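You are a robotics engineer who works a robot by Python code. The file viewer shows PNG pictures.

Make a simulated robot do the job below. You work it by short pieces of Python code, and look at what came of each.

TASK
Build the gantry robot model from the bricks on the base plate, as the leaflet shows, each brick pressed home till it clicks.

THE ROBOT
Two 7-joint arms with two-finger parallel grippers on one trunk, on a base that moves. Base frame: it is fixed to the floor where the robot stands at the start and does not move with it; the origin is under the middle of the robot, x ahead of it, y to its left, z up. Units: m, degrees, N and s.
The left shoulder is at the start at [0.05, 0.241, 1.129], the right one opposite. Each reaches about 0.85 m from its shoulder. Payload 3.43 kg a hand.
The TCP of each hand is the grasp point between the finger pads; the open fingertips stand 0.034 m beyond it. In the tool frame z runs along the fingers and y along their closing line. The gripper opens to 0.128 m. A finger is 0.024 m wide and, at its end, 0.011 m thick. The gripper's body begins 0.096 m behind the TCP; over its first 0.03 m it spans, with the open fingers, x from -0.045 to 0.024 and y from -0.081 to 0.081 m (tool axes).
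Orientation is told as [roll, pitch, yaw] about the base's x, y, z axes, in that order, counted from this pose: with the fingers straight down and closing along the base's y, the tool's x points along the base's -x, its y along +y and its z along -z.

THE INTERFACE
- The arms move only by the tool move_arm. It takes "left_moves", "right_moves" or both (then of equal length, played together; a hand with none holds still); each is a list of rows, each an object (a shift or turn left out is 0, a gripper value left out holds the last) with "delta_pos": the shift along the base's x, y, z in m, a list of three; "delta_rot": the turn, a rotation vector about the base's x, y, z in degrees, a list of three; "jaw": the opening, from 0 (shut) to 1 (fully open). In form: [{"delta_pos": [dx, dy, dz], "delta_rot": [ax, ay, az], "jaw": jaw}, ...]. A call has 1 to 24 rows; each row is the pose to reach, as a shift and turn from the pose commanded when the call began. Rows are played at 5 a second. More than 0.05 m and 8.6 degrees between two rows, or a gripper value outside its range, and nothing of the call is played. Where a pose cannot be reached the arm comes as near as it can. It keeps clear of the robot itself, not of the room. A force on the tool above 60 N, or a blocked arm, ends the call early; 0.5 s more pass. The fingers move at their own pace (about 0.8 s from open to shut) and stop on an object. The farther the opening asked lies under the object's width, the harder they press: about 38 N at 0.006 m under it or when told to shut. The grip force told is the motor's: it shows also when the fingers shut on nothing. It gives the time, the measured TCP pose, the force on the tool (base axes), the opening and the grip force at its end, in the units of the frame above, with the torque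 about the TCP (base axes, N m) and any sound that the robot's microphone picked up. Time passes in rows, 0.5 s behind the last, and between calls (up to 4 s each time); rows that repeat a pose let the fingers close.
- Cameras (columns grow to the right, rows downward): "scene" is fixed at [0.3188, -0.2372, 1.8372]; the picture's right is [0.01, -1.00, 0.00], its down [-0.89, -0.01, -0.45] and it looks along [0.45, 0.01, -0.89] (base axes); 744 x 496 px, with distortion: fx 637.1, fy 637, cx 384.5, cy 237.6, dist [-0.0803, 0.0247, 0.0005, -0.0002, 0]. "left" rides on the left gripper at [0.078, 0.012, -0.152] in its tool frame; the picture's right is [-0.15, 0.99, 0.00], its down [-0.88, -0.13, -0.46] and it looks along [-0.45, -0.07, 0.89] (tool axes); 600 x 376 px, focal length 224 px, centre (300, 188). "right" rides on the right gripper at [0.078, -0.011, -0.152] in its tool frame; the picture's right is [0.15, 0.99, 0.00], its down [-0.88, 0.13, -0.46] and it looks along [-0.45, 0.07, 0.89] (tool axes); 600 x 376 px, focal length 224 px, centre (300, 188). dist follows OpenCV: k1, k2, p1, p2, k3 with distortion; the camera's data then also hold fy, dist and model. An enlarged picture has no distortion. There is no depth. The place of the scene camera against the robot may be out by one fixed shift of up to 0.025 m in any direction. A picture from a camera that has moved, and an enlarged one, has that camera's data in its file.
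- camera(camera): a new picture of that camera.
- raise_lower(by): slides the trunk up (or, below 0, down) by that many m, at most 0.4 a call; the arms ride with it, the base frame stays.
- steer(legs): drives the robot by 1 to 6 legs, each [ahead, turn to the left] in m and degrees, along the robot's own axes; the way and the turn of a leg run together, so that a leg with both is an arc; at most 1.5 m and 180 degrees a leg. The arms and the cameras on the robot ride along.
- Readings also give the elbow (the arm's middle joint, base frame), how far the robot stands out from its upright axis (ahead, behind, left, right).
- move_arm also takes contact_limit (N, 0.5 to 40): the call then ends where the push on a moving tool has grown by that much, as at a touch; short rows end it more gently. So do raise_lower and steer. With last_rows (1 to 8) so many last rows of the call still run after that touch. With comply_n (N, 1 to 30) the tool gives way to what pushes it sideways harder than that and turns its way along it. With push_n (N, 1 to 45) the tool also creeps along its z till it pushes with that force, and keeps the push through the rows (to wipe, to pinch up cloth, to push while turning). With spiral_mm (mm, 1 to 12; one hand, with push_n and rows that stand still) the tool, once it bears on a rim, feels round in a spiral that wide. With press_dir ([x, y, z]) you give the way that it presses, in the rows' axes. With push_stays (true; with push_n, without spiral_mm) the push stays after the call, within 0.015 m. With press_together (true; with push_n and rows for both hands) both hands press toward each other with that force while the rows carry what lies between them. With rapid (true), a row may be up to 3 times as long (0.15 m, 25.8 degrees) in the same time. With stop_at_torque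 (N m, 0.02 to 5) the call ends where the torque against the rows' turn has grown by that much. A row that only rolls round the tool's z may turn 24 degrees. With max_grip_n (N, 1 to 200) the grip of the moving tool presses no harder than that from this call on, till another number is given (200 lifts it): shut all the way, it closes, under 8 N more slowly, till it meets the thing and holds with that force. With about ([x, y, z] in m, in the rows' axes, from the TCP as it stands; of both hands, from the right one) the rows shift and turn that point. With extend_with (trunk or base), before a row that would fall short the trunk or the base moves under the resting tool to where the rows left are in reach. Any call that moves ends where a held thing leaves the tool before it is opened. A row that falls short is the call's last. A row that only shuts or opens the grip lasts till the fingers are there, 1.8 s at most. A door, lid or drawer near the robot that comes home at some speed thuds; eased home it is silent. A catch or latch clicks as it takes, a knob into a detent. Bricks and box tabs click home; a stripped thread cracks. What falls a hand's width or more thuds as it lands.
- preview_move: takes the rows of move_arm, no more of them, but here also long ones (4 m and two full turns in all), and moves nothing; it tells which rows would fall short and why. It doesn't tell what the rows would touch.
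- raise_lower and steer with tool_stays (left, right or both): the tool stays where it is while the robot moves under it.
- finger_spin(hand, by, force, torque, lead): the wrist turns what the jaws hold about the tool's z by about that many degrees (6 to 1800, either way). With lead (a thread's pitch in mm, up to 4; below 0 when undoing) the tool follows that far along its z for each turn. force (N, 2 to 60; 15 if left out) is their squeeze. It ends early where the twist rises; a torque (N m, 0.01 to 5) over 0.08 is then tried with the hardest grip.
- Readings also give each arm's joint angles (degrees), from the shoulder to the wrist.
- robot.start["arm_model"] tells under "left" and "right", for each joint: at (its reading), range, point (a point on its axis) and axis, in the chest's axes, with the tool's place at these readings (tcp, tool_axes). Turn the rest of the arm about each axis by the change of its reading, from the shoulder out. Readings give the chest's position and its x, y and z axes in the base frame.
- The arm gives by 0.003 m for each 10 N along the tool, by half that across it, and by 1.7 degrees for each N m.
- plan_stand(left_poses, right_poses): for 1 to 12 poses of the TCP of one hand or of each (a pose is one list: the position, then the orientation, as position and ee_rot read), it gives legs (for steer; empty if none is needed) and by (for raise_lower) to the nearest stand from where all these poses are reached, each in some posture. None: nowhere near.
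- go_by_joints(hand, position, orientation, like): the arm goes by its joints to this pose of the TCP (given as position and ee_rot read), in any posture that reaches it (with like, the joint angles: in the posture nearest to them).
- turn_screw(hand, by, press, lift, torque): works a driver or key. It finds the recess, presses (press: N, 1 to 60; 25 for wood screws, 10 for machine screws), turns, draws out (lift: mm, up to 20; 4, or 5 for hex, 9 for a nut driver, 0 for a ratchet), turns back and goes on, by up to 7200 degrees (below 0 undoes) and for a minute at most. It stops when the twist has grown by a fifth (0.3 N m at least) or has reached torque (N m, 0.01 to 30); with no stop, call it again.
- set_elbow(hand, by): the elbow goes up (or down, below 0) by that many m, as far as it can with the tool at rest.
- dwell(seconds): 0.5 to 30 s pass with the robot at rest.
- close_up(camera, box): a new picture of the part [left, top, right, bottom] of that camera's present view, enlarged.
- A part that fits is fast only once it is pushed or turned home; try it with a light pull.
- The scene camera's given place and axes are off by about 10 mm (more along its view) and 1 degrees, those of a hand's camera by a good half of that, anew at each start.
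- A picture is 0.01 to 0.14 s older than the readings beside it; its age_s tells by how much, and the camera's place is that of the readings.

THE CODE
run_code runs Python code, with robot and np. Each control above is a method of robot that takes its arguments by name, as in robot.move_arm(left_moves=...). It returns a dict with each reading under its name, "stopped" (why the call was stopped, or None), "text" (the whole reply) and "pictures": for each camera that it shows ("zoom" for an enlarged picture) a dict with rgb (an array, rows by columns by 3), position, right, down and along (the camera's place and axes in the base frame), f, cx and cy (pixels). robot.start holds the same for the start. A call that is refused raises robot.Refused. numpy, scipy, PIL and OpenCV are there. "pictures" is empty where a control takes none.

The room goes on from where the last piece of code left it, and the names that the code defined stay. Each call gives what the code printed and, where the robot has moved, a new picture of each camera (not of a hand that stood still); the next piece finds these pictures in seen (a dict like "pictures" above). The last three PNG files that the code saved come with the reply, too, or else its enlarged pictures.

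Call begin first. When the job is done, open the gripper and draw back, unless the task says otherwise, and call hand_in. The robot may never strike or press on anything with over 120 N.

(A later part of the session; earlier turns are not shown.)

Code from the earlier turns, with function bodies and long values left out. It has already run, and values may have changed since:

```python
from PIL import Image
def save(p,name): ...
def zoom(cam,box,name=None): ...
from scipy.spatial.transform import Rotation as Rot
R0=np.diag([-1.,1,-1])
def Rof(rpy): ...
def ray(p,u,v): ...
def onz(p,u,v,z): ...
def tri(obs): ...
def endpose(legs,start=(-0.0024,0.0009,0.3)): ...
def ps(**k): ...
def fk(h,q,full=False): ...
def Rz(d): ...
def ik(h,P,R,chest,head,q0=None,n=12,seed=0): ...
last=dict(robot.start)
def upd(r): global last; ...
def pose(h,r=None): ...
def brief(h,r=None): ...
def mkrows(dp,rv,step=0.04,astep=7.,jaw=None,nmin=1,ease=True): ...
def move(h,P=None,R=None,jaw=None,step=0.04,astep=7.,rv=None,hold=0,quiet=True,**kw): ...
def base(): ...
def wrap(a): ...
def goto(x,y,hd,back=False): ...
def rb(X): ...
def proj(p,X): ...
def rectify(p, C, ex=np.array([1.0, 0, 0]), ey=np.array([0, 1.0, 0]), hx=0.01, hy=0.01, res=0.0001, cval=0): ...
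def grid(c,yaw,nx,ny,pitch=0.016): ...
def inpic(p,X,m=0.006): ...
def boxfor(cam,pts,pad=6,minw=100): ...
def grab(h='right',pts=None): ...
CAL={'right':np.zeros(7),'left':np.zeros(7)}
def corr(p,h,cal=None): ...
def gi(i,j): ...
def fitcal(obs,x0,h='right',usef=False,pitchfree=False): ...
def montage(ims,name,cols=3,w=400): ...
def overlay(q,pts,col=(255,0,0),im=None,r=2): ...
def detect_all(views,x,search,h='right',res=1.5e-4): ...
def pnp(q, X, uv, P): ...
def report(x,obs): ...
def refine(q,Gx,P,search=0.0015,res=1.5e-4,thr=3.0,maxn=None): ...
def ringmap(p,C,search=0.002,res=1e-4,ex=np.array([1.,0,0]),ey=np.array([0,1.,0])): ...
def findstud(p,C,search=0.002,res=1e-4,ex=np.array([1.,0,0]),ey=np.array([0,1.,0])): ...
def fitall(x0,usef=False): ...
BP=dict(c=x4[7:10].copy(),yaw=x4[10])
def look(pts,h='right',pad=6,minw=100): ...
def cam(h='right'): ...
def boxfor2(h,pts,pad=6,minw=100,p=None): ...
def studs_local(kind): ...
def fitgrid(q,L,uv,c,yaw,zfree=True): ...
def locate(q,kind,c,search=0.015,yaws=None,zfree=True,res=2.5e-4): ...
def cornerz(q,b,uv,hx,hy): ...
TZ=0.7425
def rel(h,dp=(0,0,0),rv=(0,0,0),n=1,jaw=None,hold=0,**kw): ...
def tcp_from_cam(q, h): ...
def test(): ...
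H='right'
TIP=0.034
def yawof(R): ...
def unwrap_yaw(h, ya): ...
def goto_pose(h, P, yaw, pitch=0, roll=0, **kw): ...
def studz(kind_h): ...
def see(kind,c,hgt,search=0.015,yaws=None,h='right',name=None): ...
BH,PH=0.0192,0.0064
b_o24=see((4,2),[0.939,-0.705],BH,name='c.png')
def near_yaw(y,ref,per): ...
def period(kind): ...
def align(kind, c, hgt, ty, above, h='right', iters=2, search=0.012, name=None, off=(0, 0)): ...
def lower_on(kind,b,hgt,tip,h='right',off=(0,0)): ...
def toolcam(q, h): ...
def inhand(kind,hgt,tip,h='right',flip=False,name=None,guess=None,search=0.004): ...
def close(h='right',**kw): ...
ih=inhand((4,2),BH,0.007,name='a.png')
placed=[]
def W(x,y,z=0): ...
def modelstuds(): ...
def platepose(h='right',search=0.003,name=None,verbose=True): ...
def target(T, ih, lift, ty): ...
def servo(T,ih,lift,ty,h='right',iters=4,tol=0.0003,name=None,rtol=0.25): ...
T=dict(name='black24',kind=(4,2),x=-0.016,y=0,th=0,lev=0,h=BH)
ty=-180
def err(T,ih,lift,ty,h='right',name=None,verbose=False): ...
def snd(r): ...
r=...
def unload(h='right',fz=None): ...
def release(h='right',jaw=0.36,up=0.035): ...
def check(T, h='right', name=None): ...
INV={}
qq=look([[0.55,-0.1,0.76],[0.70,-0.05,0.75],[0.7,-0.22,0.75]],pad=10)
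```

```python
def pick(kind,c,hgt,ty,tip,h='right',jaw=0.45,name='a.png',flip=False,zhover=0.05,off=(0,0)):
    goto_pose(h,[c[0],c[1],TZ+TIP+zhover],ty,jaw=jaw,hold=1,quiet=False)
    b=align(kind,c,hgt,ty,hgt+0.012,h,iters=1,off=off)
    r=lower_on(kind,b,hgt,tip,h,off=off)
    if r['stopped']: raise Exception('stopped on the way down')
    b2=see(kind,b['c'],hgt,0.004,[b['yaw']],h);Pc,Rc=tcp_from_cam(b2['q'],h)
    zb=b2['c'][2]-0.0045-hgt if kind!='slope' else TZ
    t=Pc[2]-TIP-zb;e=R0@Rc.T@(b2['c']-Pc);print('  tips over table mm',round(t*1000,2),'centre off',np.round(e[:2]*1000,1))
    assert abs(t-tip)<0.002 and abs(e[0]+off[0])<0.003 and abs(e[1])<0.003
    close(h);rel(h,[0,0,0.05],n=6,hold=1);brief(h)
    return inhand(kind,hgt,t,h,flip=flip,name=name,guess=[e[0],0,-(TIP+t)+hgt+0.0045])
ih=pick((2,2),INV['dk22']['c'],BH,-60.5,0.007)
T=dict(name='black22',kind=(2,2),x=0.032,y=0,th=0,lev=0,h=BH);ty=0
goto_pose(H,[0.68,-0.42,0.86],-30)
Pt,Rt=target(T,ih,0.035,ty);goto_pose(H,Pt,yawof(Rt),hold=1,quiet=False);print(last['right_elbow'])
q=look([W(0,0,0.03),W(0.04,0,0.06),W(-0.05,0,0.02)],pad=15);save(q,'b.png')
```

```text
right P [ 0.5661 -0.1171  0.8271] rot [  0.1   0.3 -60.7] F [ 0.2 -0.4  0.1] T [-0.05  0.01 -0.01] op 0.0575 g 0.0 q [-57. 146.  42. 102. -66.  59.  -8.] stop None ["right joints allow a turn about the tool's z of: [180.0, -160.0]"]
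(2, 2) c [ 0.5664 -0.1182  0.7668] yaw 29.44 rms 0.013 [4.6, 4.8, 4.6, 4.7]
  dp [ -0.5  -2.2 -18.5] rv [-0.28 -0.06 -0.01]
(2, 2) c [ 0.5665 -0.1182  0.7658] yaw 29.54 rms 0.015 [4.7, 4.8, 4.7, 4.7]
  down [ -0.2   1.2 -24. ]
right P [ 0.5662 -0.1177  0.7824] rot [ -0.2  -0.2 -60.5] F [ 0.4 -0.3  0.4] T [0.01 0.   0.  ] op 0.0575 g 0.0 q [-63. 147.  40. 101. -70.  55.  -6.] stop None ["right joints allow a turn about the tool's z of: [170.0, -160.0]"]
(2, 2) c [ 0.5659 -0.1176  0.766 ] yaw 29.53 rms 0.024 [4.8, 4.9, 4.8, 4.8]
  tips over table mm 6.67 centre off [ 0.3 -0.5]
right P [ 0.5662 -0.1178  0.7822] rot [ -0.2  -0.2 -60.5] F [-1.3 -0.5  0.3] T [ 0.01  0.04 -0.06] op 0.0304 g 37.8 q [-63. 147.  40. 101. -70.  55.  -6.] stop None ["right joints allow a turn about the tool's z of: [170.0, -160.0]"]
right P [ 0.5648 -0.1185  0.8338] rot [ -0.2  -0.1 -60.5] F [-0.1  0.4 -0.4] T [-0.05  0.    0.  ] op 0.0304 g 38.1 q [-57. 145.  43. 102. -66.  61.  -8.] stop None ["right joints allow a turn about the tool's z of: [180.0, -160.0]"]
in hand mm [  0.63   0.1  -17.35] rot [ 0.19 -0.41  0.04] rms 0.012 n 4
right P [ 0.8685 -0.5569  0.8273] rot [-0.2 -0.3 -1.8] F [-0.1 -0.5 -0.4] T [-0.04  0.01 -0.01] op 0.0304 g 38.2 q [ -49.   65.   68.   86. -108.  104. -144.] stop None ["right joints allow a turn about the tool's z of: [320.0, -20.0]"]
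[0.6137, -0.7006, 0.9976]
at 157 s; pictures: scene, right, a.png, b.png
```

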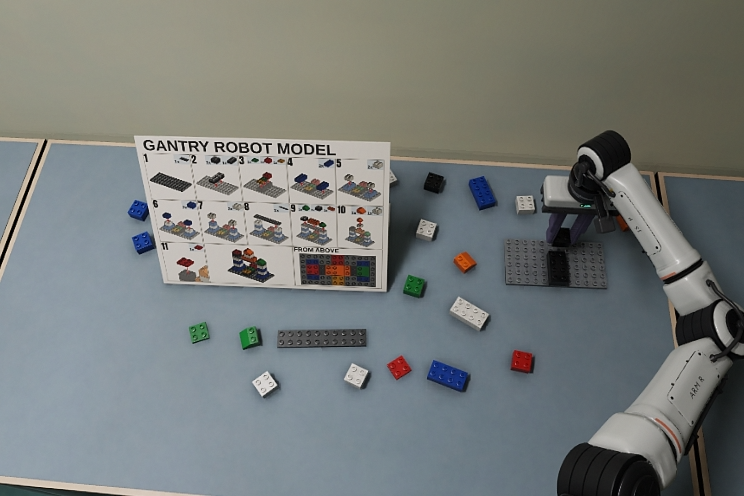

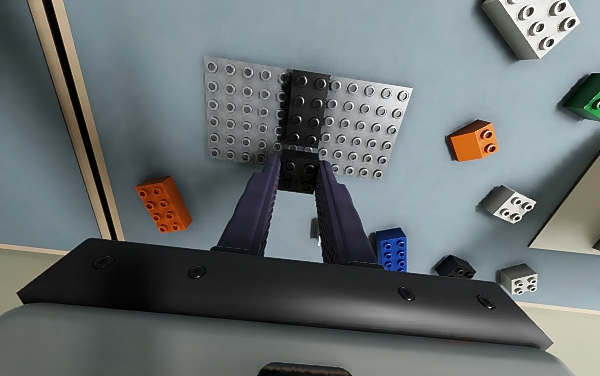

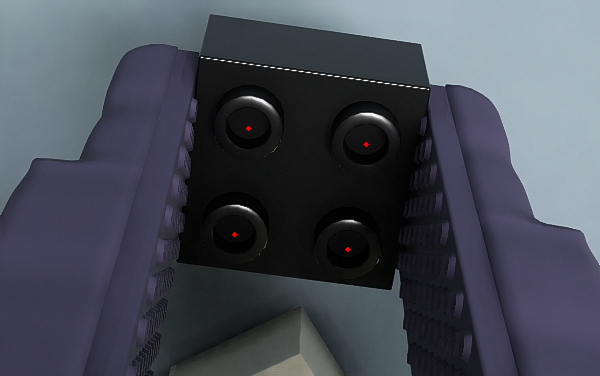

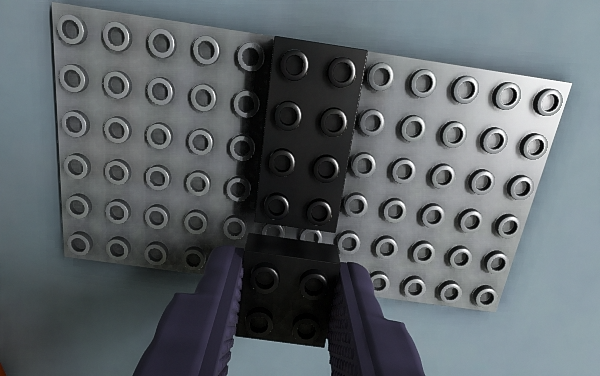

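```python
def fz(h='right'): return last.get(h+'_mean force',last[h+'_ft_force'])[2]
def approach(T,ih,ty,h='right',side=(0,0),lift=0.0072):
    o=Rz(BP['yaw'])@np.array([side[0],side[1],0])
    eb,rv,dp=err(T,ih,lift,ty,h,verbose=True)
    if eb[2]<-0.012 and np.linalg.norm(eb[:2]+o[:2])>0.0012:
        d=dp+o;d[2]=0;rel(h,d,rv,n=int(max(2,np.ceil(np.linalg.norm(d)/0.005))),hold=1);eb,rv,dp=err(T,ih,lift,ty,h)
    if abs(eb[2])>0.002:
        d=dp+o;rows=mkrows(d,rv,0.005,3,nmin=2);r=upd(robot.move_arm(**{h+'_moves':rows+rows[-1:]},contact_limit=5))
        if r['stopped']: raise Exception(r['stopped'])
        eb,rv,dp=err(T,ih,lift,ty,h)
    for it in range(5):
        if np.linalg.norm(eb[:2])<0.0006 and abs(eb[2])<0.0012 and np.abs(rv).max()<0.45: break
        if np.abs(rv).max()<0.35: rv=np.zeros(3);dp=eb
        n=np.linalg.norm(dp);d=dp*max(0.55,(n-0.0004)/n)
        r=rel(h,d,rv,n=3,hold=1)
        if r['stopped']: raise Exception(r['stopped'])
        eb,rv,dp=err(T,ih,lift,ty,h)
    return eb
def seat(T,ih,ty,h='right',fmax=42,name='a.png'):
    clicks=[]
    for k in range(8):
        r=rel(h,[0,0,-0.0018],n=3,hold=2);print('F',r[h+'_mean force'],r['stopped'],snd(r),end='');clicks+=snd(r)
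        eb,rv,_=err(T,ih,0,ty,h)
        if fz(h)>5 or clicks: break
    if not clicks and (np.linalg.norm(eb[:2])>0.0004 or eb[2]<-0.0040):
        print('NOT ENGAGED');return False
    for k in range(12):
        if clicks or fz(h)>fmax: break
        r=rel(h,[0,0,-0.002],n=3,hold=2);print('F',r[h+'_mean force'],r['stopped'],snd(r),end='');clicks+=snd(r)
        eb,rv,_=err(T,ih,0,ty,h)
        if r['stopped']: break
    print('clicks',clicks,'z left mm',round(-eb[2]*1000,2))
    return bool(clicks) and eb[2]>-0.0012
approach(T,ih,ty,side=(0.002,0))
ok=seat(T,ih,ty)
if ok:
    release();placed.append(T);check(T,name='a.png')
```

```text
plate: n 66 rms 0.03 tcp [ 0.8674 -0.5571  0.8271] vs reading mm [ 0.7 -1.3 -0.4] rot [ 0.09 -0.11 -0.03]
  err mm [  1.71   1.04 -30.06] rot [0.08 0.23 0.32]
  err mm [ -1.07  -0.47 -29.7 ] rot [ 0.13 -0.31 -0.15]
  err mm [-2.86  0.26  0.26] rot [ 0.13  0.17 -0.13]
  err mm [-0.82  0.16  0.13] rot [ 0.13  0.19 -0.13]
  err mm [-0.87  0.13  0.13] rot [ 0.13  0.17 -0.14]
  err mm [0.15 0.22 0.17] rot [ 0.13  0.16 -0.13]
F [0.04, -0.17, 0.13] None []  err mm [ 0.07  0.14 -6.02] rot [ 0.11  0.17 -0.14]
F [0.35, 0.38, -0.44] None []  err mm [ 0.11  0.1  -4.36] rot [ 0.12  0.16 -0.13]
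F [0.01, -0.06, 1.55] None []  err mm [-0.24  0.02 -2.86] rot [ 0.13  0.2  -0.12]
F [-0.09, -1.05, 3.76] None []  err mm [-0.25  0.03 -2.69] rot [ 0.16  0.23 -0.11]
F [-0.14, -0.19, 7.87] None []  err mm [-0.25  0.03 -2.37] rot [ 0.1   0.32 -0.15]
F [-0.22, -2.36, 10.2] None []  err mm [-0.27 -0.01 -0.98] rot [ 0.28  0.34 -0.13]
F [-1.2, -2.48, 11.02] None ['heard: click']  err mm [-0.27  0.02  0.32] rot [ 0.27  0.34 -0.13]
clicks ['heard: click'] z left mm -0.32
  unloaded F [-0.15, -0.89, 3.52]
right P [ 0.8707 -0.5571  0.8238] rot [ 0.3 -0.2 -1.3] F [-0.4  0.7  0.3] T [ 0.    0.02 -0.05] op 0.0465 g 0.2 q [ -49.   65.   67.   85. -108.  103. -146.] stop None ["right joints allow a turn about the tool's z of: [320.0, -20.0]"]
  plate: n 68 rms 0.033 tcp [ 0.8694 -0.5574  0.8235] vs reading mm [-0.8 -0.1 -1.2] rot [ 0.06 -0.04 -0.07]
  check black22 n 4 offset mm [0.13 0.08] => too high by 0.37 mm; spread [0.04 0.04]
at 175 s; pictures: scene, right, a.png
```

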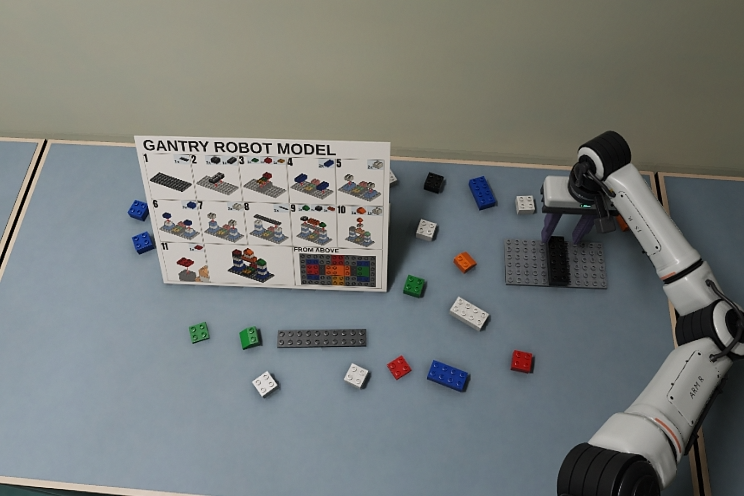

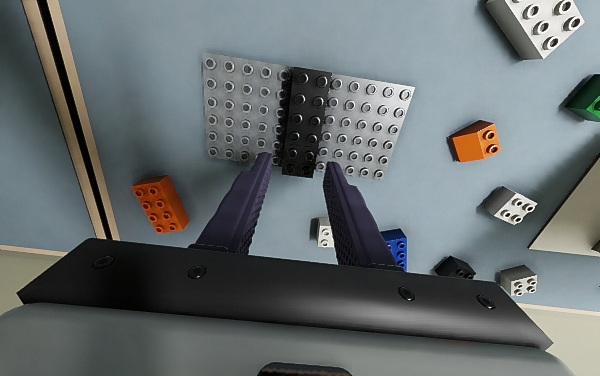

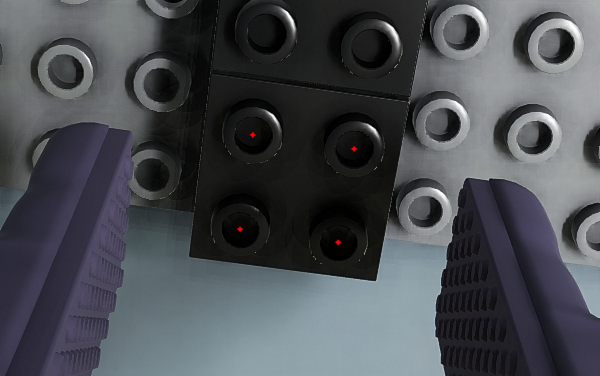

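```python
def ztravel():
    top=max([b['lev']+b['h'] for b in placed]+[0]);return BP['c'][2]+top+TIP+0.035
def lift_clear(h='right',extra=0):
    P,R=pose(h);z=max(ztravel()+extra,0.84)
    if P[2]<z-0.002: move(h,P=[P[0],P[1],z],step=0.025)
def carry(T,ih,ty,via=None,h='right',hover=0.03):
    lift_clear(h);z=pose(h)[0][2];Pt,Rt=target(T,ih,hover,ty);z=max(z,Pt[2])
    if via is not None: goto_pose(h,[via[0],via[1],z],via[2])
    goto_pose(h,[Pt[0],Pt[1],z],yawof(Rt),hold=1)
    if z-Pt[2]>0.004:
        P,R,q=platepose(h);d=Pt-P;rv=Rot.from_matrix(Rt@R.T).as_rotvec(degrees=True)
        rows=mkrows(d,rv,0.015,3,nmin=2);upd(robot.move_arm(**{h+'_moves':rows+rows[-1:]}))
    brief(h);print('elbow',last[h+'_elbow'])
def put(T,ih,ty,side=(0,0),h='right',jaw=0.36):
    approach(T,ih,ty,h,side=side)
    ok=seat(T,ih,ty,h)
    if ok: release(h,jaw);placed.append(T);check(T,h,name='b.png')
    return ok
lift_clear()
goto_pose(H,[0.642,-0.475,0.85],-11.5,jaw=0.45)
ih=pick((2,2),[0.6425,-0.4755],BH,-11.5,0.007)
T=dict(name='red22',kind=(2,2),x=0.032,y=0,th=0,lev=BH,h=BH);ty=0
carry(T,ih,ty)
put(T,ih,ty)
```

```text
right P [ 0.64   -0.4759  0.8265] rot [  0.2   0.1 -11.5] F [ 0.1  0.2 -0.3] T [0.01 0.02 0.01] op 0.0572 g 0.1 q [ -52.   48.   66.  140. -102.  111.  -95.] stop None ["right joints allow a turn about the tool's z of: [260.0, -80.0]"]
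(2, 2) c [ 0.6416 -0.4755  0.7658] yaw -11.5 rms 0.016 [5.0, 5.1, 4.9, 4.4]
  dp [  1.   -0.  -18.3] rv [-0.18 -0.1   0.02]
(2, 2) c [ 0.6418 -0.4767  0.7665] yaw -11.39 rms 0.013 [5.1, 5.0, 4.8, 4.5]
  down [  0.1  -0.5 -24. ]
right P [ 0.6429 -0.4752  0.7839] rot [  0.2   0.1 -11.5] F [-0.2  0.4 -0.2] T [0.03 0.   0.01] op 0.0572 g 0.1 q [ -54.   46.   57.  138. -110.  104.  -97.] stop None ["right joints allow a turn about the tool's z of: [270.0, -70.0]"]
(2, 2) c [ 0.642  -0.4764  0.7653] yaw -11.45 rms 0.014 [4.9, 5.0, 4.9, 4.6]
  tips over table mm 7.09 centre off [-0.  -0.7]
right P [ 0.6429 -0.4752  0.7839] rot [  0.2   0.1 -11.5] F [-0.2  0.5 -0.5] T [-0.03 -0.02 -0.03] op 0.0305 g 38.1 q [ -54.   46.   57.  138. -110.  104.  -98.] stop None ["right joints allow a turn about the tool's z of: [270.0, -70.0]"]
right P [ 0.6418 -0.4749  0.8341] rot [  0.3   0.  -11.5] F [ 0.2 -0.3 -0.1] T [-0.01  0.04  0.01] op 0.0305 g 38.5 q [ -52.   49.   67.  140. -100.  113.  -94.] stop None ["right joints allow a turn about the tool's z of: [260.0, -80.0]"]
in hand mm [  0.2    0.03 -17.46] rot [ 0.96 -1.14  0.05] rms 0.015 n 4
right P [ 0.8695 -0.5553  0.8414] rot [-0.2  0.  -1.6] F [-0.2 -0.5  0.2] T [ 0.01 -0.01  0.01] op 0.0305 g 37.7 q [ -51.   66.   70.   84. -107.  105. -145.] stop None ["right joints allow a turn about the tool's z of: [320.0, -20.0]"]
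elbow [0.6185, -0.7002, 1.0043]
  plate: n 66 rms 0.029 tcp [ 0.8704 -0.5561  0.8408] vs reading mm [ 0.5 -1.3  0.2] rot [ 0.04 -0.1  -0.1 ]
  err mm [ -1.13  -0.1  -24.42] rot [-0.7   1.09  0.2 ]
  err mm [-0.4  -0.07 -0.78] rot [-0.12 -0.09 -0.22]
F [-0.23, 0.07, 0.23] None []  err mm [ 0.75  0.29 -5.89] rot [-0.15 -0.05 -0.21]
F [-0.19, 0.19, 0.75] None []  err mm [-0.44  1.09 -4.52] rot [-0.18  0.   -0.22]
F [-0.36, -1.15, 4.76] None ['heard: pop']  err mm [-0.51  0.67 -4.28] rot [-0.15  0.06 -0.21]
clicks ['heard: pop'] z left mm 4.28
at 193 s; pictures: scene, right, a.png
```

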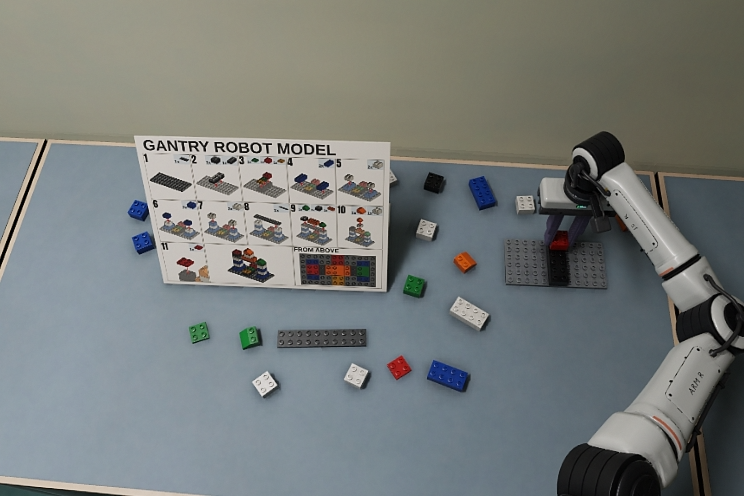

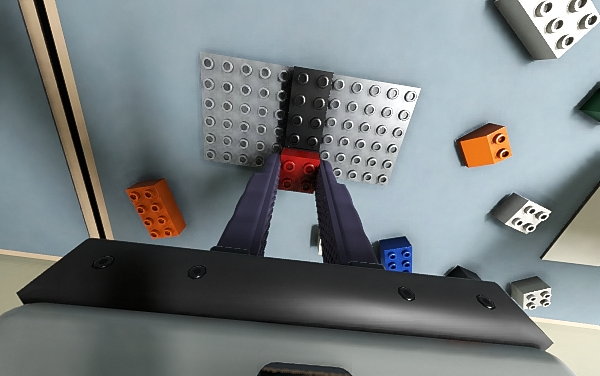

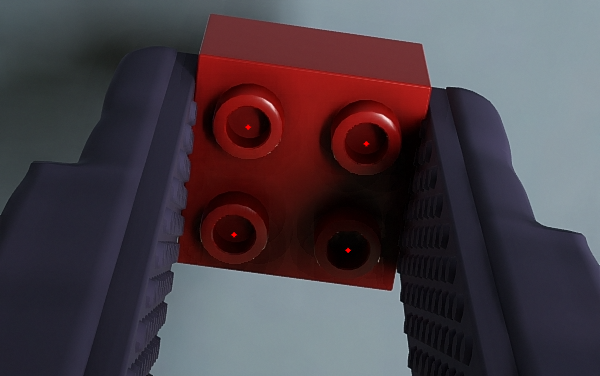

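```python
print(last['text'])
r=rel(H,[0,0,0.012],n=6,hold=2);print(r['right_mean force'],snd(r))
r=rel(H,[0.045,0,0.01],n=5,hold=2);print(r['right_mean force'],snd(r))
check(placed[1],name='a.png');check(placed[0],name='b.png')
ih=inhand((2,2),BH,0.007,name='c.png')
```

```text
clock: 193.4
left_position: [0.2025, 0.015, 1.0275]
left_ee_rot: [0.0, -20.3, -120.2]
left_ft_force: [-0.4, -0.4, -0.4]
left_mean force: [0.14, -0.16, -0.35]
left_wrist_torque: [0.02, 0.03, 0.02]
left_opening: 0.128
left_grasp_force: 0.1
left_joint angles: [123.0, 29.8, -108.5, 83.0, -46.6, 106.5, 49.3]
left_elbow: [-0.0438, -0.0001, 1.2269]
right_position: [0.8702, -0.556, 0.8121]
right_ee_rot: [-0.8, 1.1, -1.2]
right_ft_force: [0.3, -2.0, 4.0]
right_mean force: [-0.36, -1.15, 4.76]
right_wrist_torque: [0.02, -0.03, 0.0]
right_opening: 0.0305
right_grasp_force: 37.9
right_joint angles: [-51.0, 66.4, 65.1, 82.8, -106.1, 100.7, -145.2]
right_elbow: [0.6175, -0.7012, 1.0084]
right joints allow a turn about the tool's z of: [320.0, -20.0]
trunk travel left (down, up): [-0.25, 0.151]
robot x, y, heading: [0.1596, -0.4271, 62.4]
stands out: [0.569, 0.28, 0.45, 0.741]
chest position: [0.1593, -0.4287, 1.0793]
chest axes: [[0.4643, 0.8857, 0.0003], [-0.8857, 0.4643, -0.0005], [-0.0006, 0.0, 1.0]]
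heard: pop
[0.15, 0.3, -0.07] []
[-0.15, 0.12, -0.1] []
  plate: n 65 rms 0.044 tcp [ 0.9152 -0.557   0.8337] vs reading mm [-1.  -1.  -0.3] rot [-0.04 -0.03 -0.03]
  check black22 n 4 offset mm [0.09 0.14] => too high by 0.92 mm; spread [0.04 0.08]
  plate: n 65 rms 0.044 tcp [ 0.9152 -0.557   0.8337] vs reading mm [-1.  -1.  -0.3] rot [-0.03 -0.04 -0.03]
  check black24 n 8 offset mm [-0.01 -0.09] => too high by -0.14 mm; spread [0.06 0.1 ]
in hand mm [  0.17   0.01 -17.42] rot [ 0.58 -1.02 -0.02] rms 0.009 n 4
at 197 s; pictures: scene, right, a.png, b.png, c.png
```

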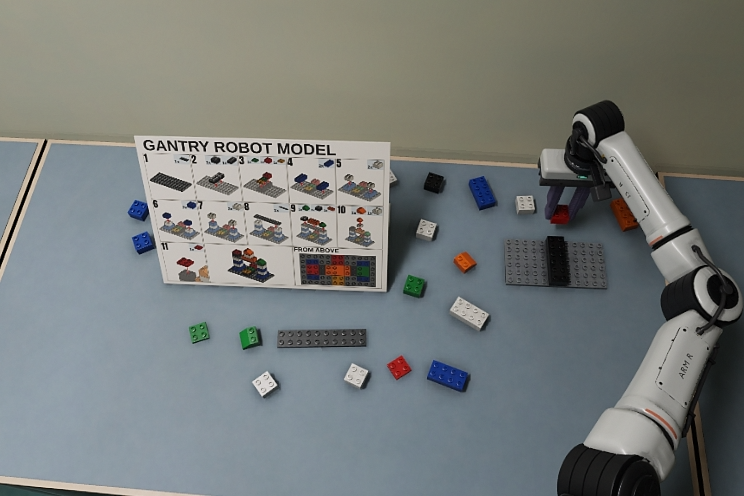

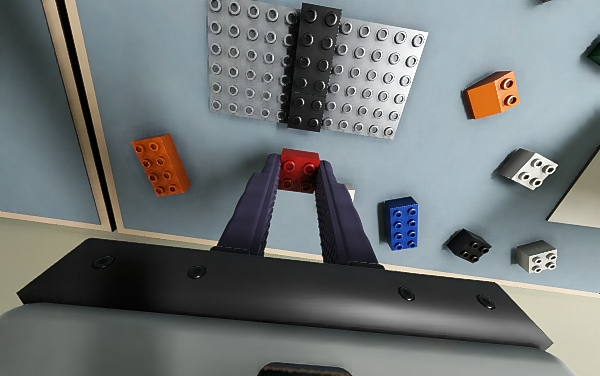

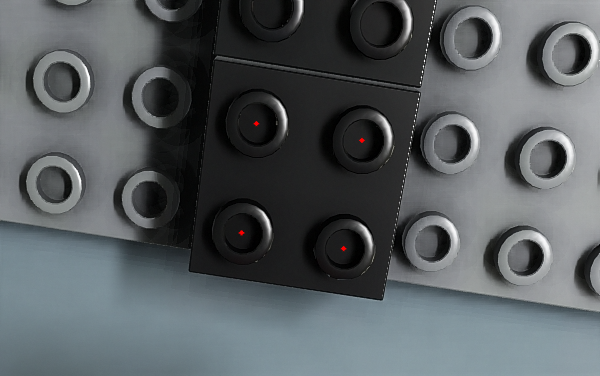

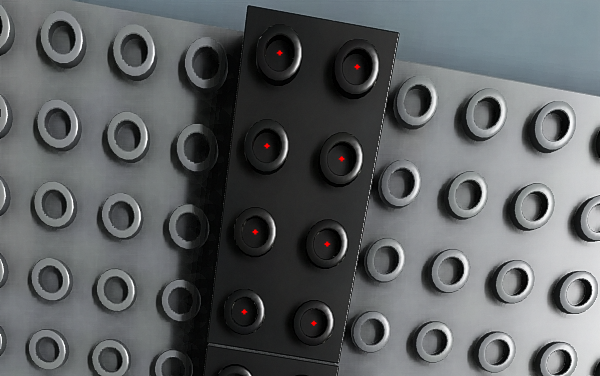

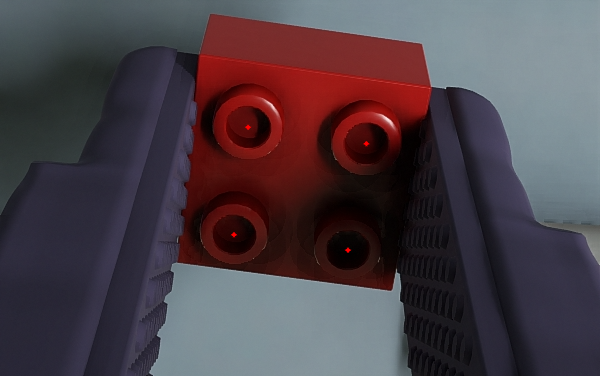

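```python
goto_pose(H,[0.89,-0.70,0.825],0,hold=2,quiet=False)
check(placed[1],name='a.png');check(placed[0])
q=look([W(0.025,0,0.008)],minw=50);save(q,'b.png')
```

```text
right P [ 0.8884 -0.6989  0.8241] rot [-0.1 -0.2  0. ] F [-0.7 -0.1  0.6] T [ 0.   -0.01  0.  ] op 0.0305 g 37.7 q [ -53.   61.   81.   66. -116.  104. -172.] stop None ["right joints allow a turn about the tool's z of: [350.0, 0.0]"]
  plate: n 62 rms 0.033 tcp [ 0.8887 -0.7     0.8243] vs reading mm [-0.6  0.3  0.3] rot [-0.01 -0.05 -0.08]
  check black22 n 4 offset mm [0.14 0.4 ] => too high by 0.53 mm; spread [0.03 0.05]
  plate: n 62 rms 0.033 tcp [ 0.8887 -0.7     0.8243] vs reading mm [-0.6  0.3  0.3] rot [-0.01 -0.05 -0.08]
  check black24 n 8 offset mm [ 0.02 -0.01] => too high by -0.01 mm; spread [0.01 0.01]
at 198 s; pictures: scene, right, a.png, b.png
```

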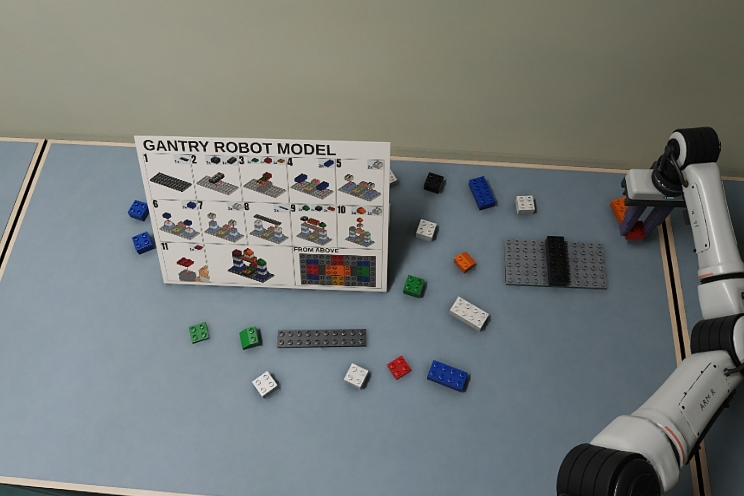

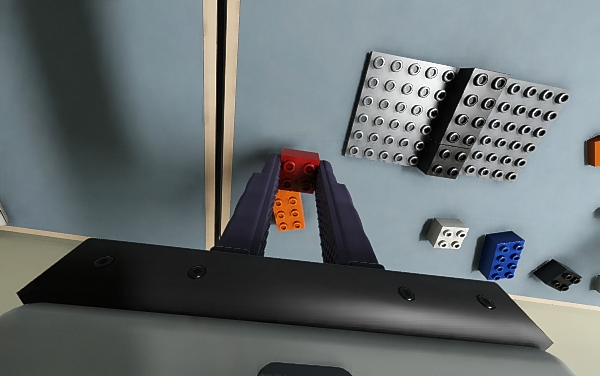

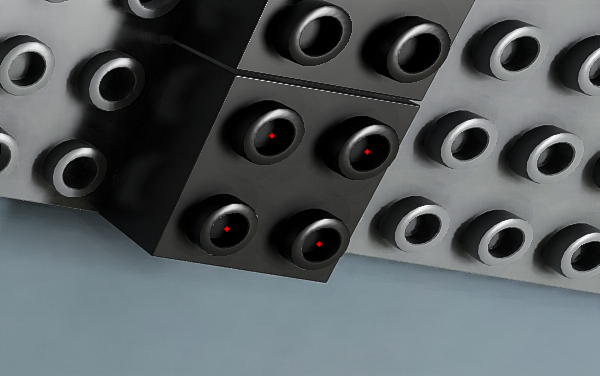

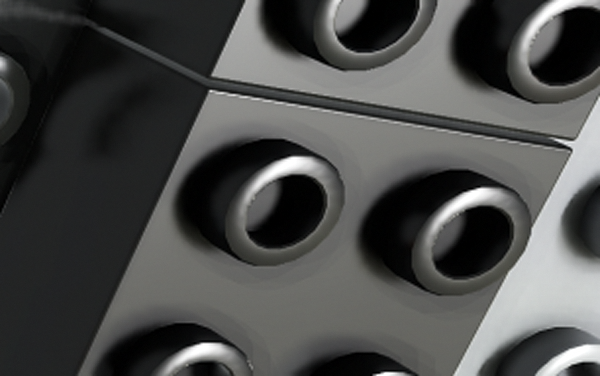

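```python
def flat(ih):
    # refit with no tilt: the pads and the table set it square
    q=ih['q'];L=studs_local(ih['kind']);X=ih['c']+L@ih['R'].T
    F=[findstud(q,x,0.001,1e-4) for x in X];g=[k for k,f_ in enumerate(F) if f_[1]>2.8]
    uv=proj(q,np.array([F[k][0] for k in g]));y=np.degrees(np.arctan2(ih['R'][1,0],ih['R'][0,0]))
    c,yw,e=fitgrid(q,L[g],uv,ih['c'],y,len(g)>=4)
    o=dict(ih);o['c']=c;o['R']=Rz(yw);o['rv']=np.array([0,0,wrap(2*yw)/2]);print('flat fit mm',np.round(c*1000,2),round(o['rv'][2],2),'rms',round(e,3));return o
def seat(T,ih,ty,h='right',fmax=44,fhome=None):
    nst=4 if T['kind']=='slope' else T['kind'][0]*T['kind'][1]
    fhome=fhome or (24 if nst==4 else 34)
    clicks=[]
    def step(d,n=3):
        r=rel(h,d,n=n,hold=2);print('F',r[h+'_mean force'],r['stopped'] or '',snd(r) or '',end='');clicks.extend(snd(r))
        if r['stopped']: raise Exception(r['stopped'])
        return err(T,ih,0,ty,h)[0]
    eb=step([0,0,-0.0015]);eng=False
    for k in range(18):
        e=np.linalg.norm(eb[:2])
        if eb[2]>-0.0038 and e<0.0006: eng=True;break
        d=np.zeros(3)
        if e>0.0004: d[:2]=eb[:2]*0.8
        if fz(h)<2.5: d[2]=-0.0012 if e<0.001 or eb[2]<-0.006 else 0
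        elif fz(h)>5: d[2]=0.001
        if np.linalg.norm(d)<0.0003: d[:2]=eb[:2];d[2]=-0.0007
        eb=step(d)
    if not eng: print('NOT ENGAGED');return False
    for k in range(16):
        home=any('click' in c for c in clicks)
        if (home and fz(h)>fhome) or fz(h)>fmax: break
        eb=step([0,0,-0.003 if fz(h)<fmax-8 else -0.0015],4)
    print('sounds',clicks,'z left mm',round(-eb[2]*1000,2))
    return any('click' in c for c in clicks) and eb[2]>-0.001
ih=flat(ih)
carry(T,ih,ty)
put(T,ih,ty)
```

```text
flat fit mm [ -0.06  -0.01 -16.88] -0.12 rms 0.04
right P [ 0.8712 -0.5547  0.8416] rot [ 0.2  0.1 -1.3] F [-0.2 -0.3  0.1] T [-0.01  0.04  0.03] op 0.0305 g 37.5 q [ -48.   66.   69.   84. -108.  106. -145.] stop None ["right joints allow a turn about the tool's z of: [320.0, -20.0]"]
elbow [0.6187, -0.6981, 1.003]
  plate: n 66 rms 0.027 tcp [ 0.8704 -0.5558  0.841 ] vs reading mm [ 0.7 -0.2  0.1] rot [-0.03 -0.04 -0.12]
  err mm [ -0.33  -0.24 -25.25] rot [-0.13 -0.04  0.09]
  err mm [-0.04  0.56 -0.85] rot [-0.1  -0.06  0.07]
F [0.39, -0.25, -0.38]    err mm [-0.15  0.44 -6.58] rot [-0.09 -0.06  0.07]
F [0.0, 0.26, 0.11]    err mm [-0.18 -0.63 -5.61] rot [-0.1  -0.06  0.07]
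F [0.64, 0.89, 0.75]    err mm [ 0.17 -0.04 -4.32] rot [-0.16  0.02  0.03]
F [0.05, 0.07, 1.81]  ['heard: click']  err mm [ 0.16 -0.05 -4.05] rot [-0.08 -0.02  0.02]
F [-0.03, 0.2, 3.93]    err mm [ 0.14 -0.05 -3.85] rot [-0.05  0.02  0.03]
F [0.05, -1.06, 5.49]    err mm [ 0.15 -0.06 -3.71] rot [-0.02  0.05  0.02]
F [-0.4, -1.48, 9.54]    err mm [ 0.17 -0.09 -3.33] rot [0.02 0.11 0.01]
F [-2.56, -2.23, 10.35]  ['heard: click']  err mm [ 0.17  0.03 -0.52] rot [ 0.29 -0.21 -0.02]
F [-2.93, -1.79, 18.6]    err mm [ 0.17  0.12 -0.37] rot [ 0.3  -0.15 -0.04]
F [-3.53, -3.16, 21.97]    err mm [ 0.16  0.11 -0.36] rot [ 0.3  -0.14 -0.04]
F [-3.83, -4.68, 27.96]    err mm [ 0.16  0.09 -0.36] rot [ 0.29 -0.12 -0.05]
sounds ['heard: click', 'heard: click'] z left mm 0.36
  unloaded F [-0.1, 1.36, 3.48]
right P [ 0.8706 -0.5545  0.8417] rot [-0.1  0.1 -1.2] F [ 0.  -0.3  0.7] T [ 0.02 -0.01  0.01] op 0.0462 g 0.0 q [ -48.   66.   69.   84. -108.  106. -145.] stop None ["right joints allow a turn about the tool's z of: [320.0, -20.0]"]
  plate: n 71 rms 0.034 tcp [ 0.8709 -0.5552  0.8415] vs reading mm [ 0.2 -0.8 -0.7] rot [ 0.03 -0.04  0.02]
  check red22 n 4 offset mm [ 0.07 -0.06] => too high by 0.18 mm; spread [0.02 0.05]
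at 222 s; pictures: scene, right, b.png
```

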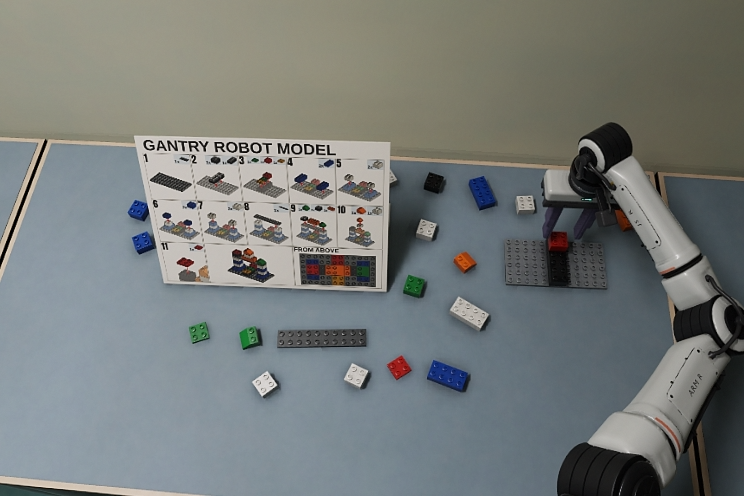

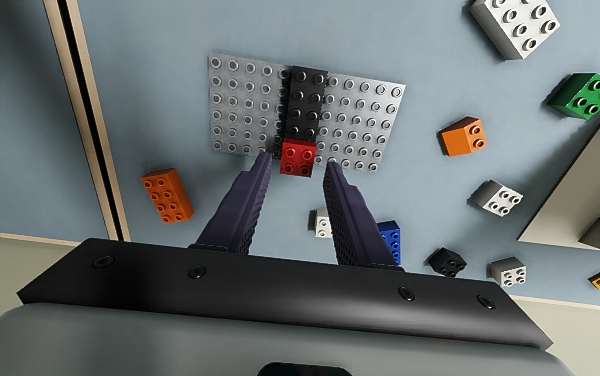

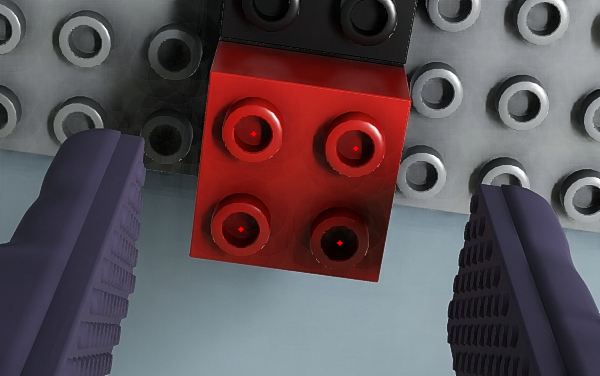

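```python
lift_clear()
goto_pose(H,[0.89,-0.42,0.86],0,jaw=1.0,hold=2,quiet=False)
check(placed[2],name='a.png')
INV['oslope']=see('slope',[0.831,-0.381],BH,name='b.png')
INV['whiteB']=see((2,2),[0.899,-0.312],BH)
INV['blue24a']=see((4,2),[0.992,-0.423],BH)
INV['black22']=see((2,2),[1.013,-0.33],BH)
INV['whiteHid']=see((2,2),[1.02,-0.228],BH,name='c.png')
INV['whiteA']=see((2,2),[0.962,-0.506],BH)
INV['orange24']=b_o24
```

```text
right P [ 0.8878 -0.421   0.8602] rot [-0.2  0.3 -0.3] F [ 0.3 -0.3  0.1] T [-0.02 -0.01  0.02] op 0.1279 g 0.0 q [ -46.   88.   51.   78.  -92.   95. -131.] stop None ["right joints allow a turn about the tool's z of: [300.0, -40.0]"]
  plate: n 62 rms 0.029 tcp [ 0.8884 -0.4209  0.8589] vs reading mm [ 0.8 -1.9  0. ] rot [-0.08 -0.02 -0.08]
  check red22 n 4 offset mm [ 0.08 -0.16] => too high by 0.29 mm; spread [0.03 0.03]
slope c [ 0.8245 -0.3686  0.7662] yaw 129.32 rms 0.004 [4.6, 4.6]
(2, 2) c [ 0.8987 -0.3072  0.7674] yaw -17.27 rms 0.009 [5.6, 5.0, 0, 3.1]
(4, 2) c [ 0.9871 -0.4185  0.7663] yaw 18.92 rms 0.01 [4.8, 4.8, 4.7, 5.0, 4.7, 5.0, 4.5, 4.8]
(2, 2) c [ 1.0081 -0.3222  0.7667] yaw -19.41 rms 0.015 [5.3, 5.0, 4.7, 4.6]
(2, 2) c [ 1.0115 -0.24    0.7662] yaw 24.0 rms 9 [1.9, 1.8, 2.3, 0]
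(2, 2) c [ 0.9617 -0.5035  0.766 ] yaw 4.09 rms 0.006 [4.6, 5.4, 4.3, 4.5]
at 225 s; pictures: scene, right, a.png, b.png, c.png
```

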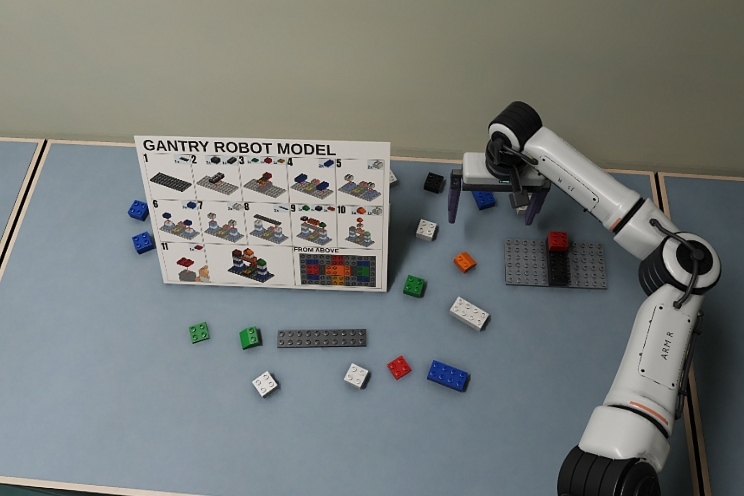

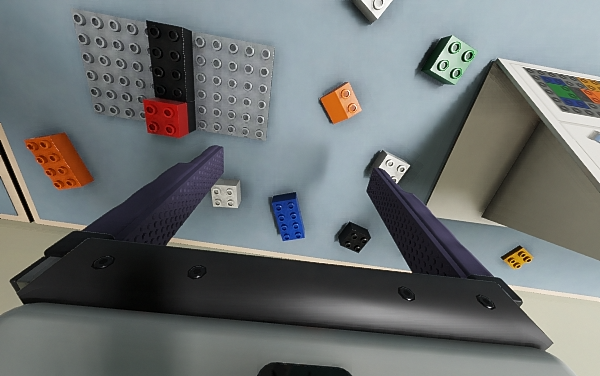

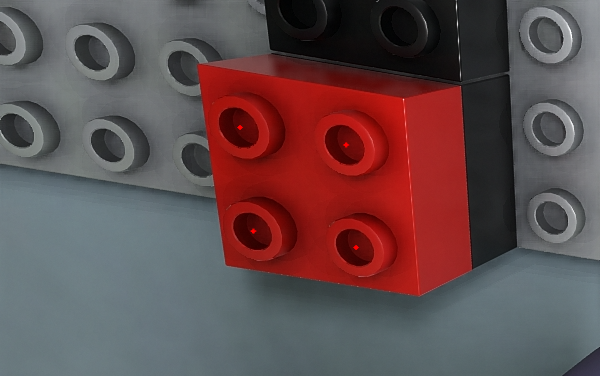

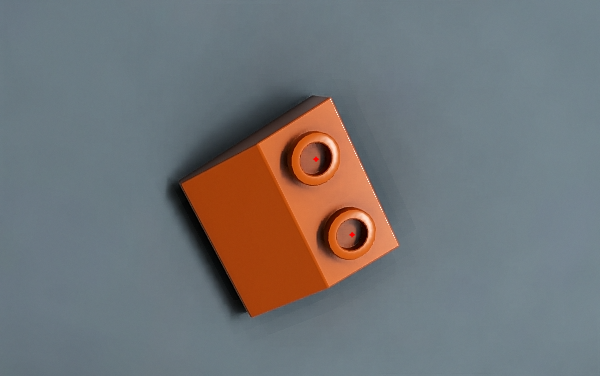

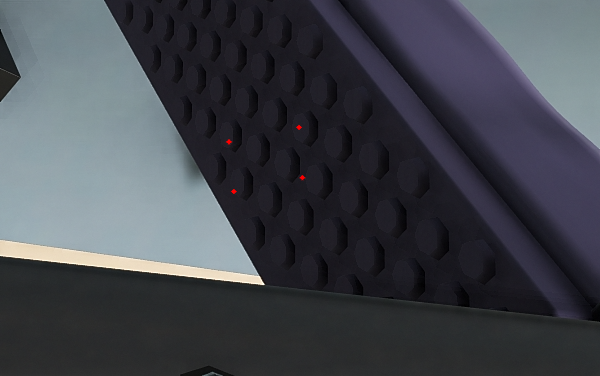

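```python
INV['oslope']=see('slope',[0.8346,-0.381],BH,yaws=np.arange(-70,-30,1.5))
w1=cam();z1=corr(zoom('right',[400,40,600,300],'a.png'),H)
INV['yplate']=see((2,2),[1.02,-0.056],PH,name='b.png')
goto_pose(H,[0.90,-0.44,1.0],-5,roll=35,hold=2,quiet=False)
w2=cam();save(w2,'c.png')
```

```text
slope c [ 0.8346 -0.381   0.7662] yaw -50.71 rms 0.002 [4.7, 4.7]
(2, 2) c [ 1.0154 -0.062   0.7544] yaw -30.76 rms 0.019 [4.6, 4.6, 4.6, 4.5]
right P [ 0.8999 -0.4386  1.0004] rot [35.  -0.2 -5. ] F [ 0.3 -0.6  0.3] T [ 0.   -0.02  0.02] op 0.1279 g 0.0 q [ -32.   76.   76.   74.  -88.  104. -137.] stop None ["right joints allow a turn about the tool's z of: [310.0, -30.0]"]
at 227 s; pictures: scene, right, a.png, b.png, c.png
```

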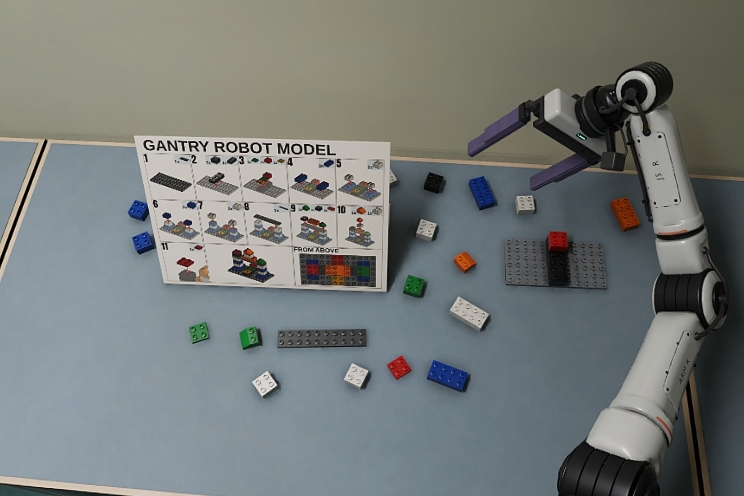

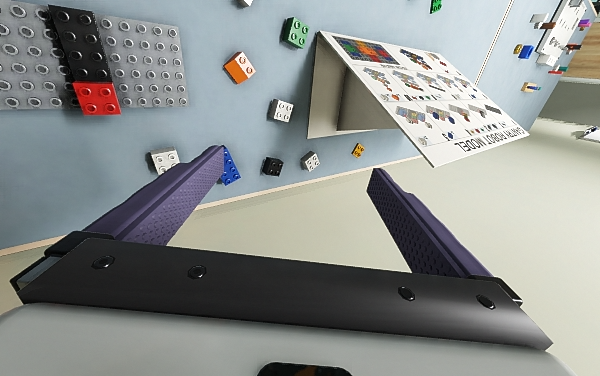

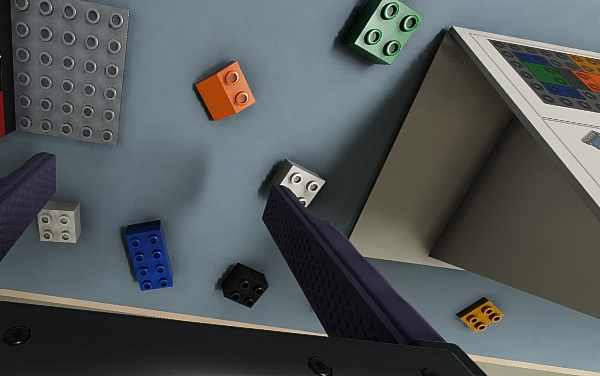

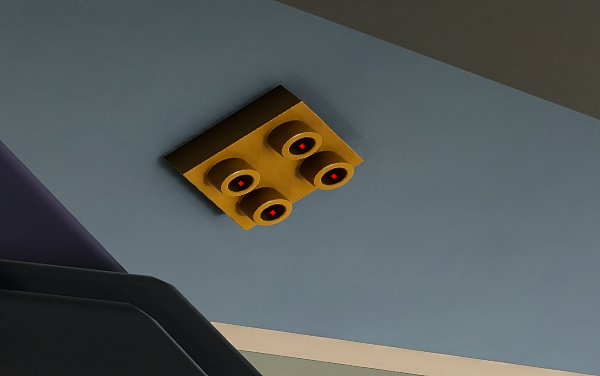

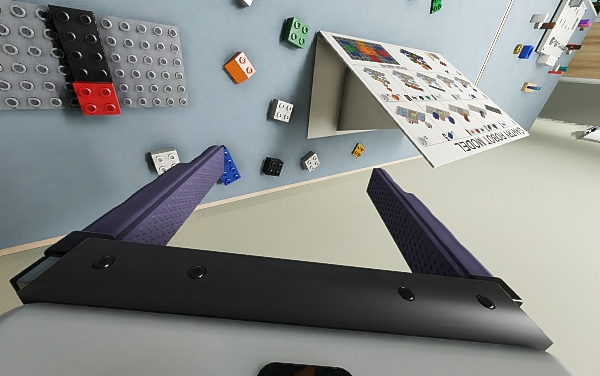

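```python
z2=corr(zoom('right',[290,15,550,178],'a.png'),H)
INV['whiteHid']=see((2,2),[1.02,-0.228],BH,search=0.02)
goto_pose(H,[0.97,-0.42,0.93],-5,roll=45,hold=2,quiet=False)
w3=cam();z3=corr(zoom('right',[240,0,600,226],'b.png'),H)
```

```text
(2, 2) c [ 1.0149 -0.2281  0.7671] yaw 29.66 rms 0.011 [4.8, 4.4, 4.4, 4.1]
right P [ 0.9708 -0.4192  0.9294] rot [45.2 -0.3 -5. ] F [ 0.  -0.1  0. ] T [-0.01 -0.02 -0.02] op 0.1279 g 0.1 q [ -29.   80.   52.   52.  -69.   84. -157.] stop None ["right joints allow a turn about the tool's z of: [330.0, -10.0]"]
at 228 s; pictures: scene, right, a.png, b.png
```

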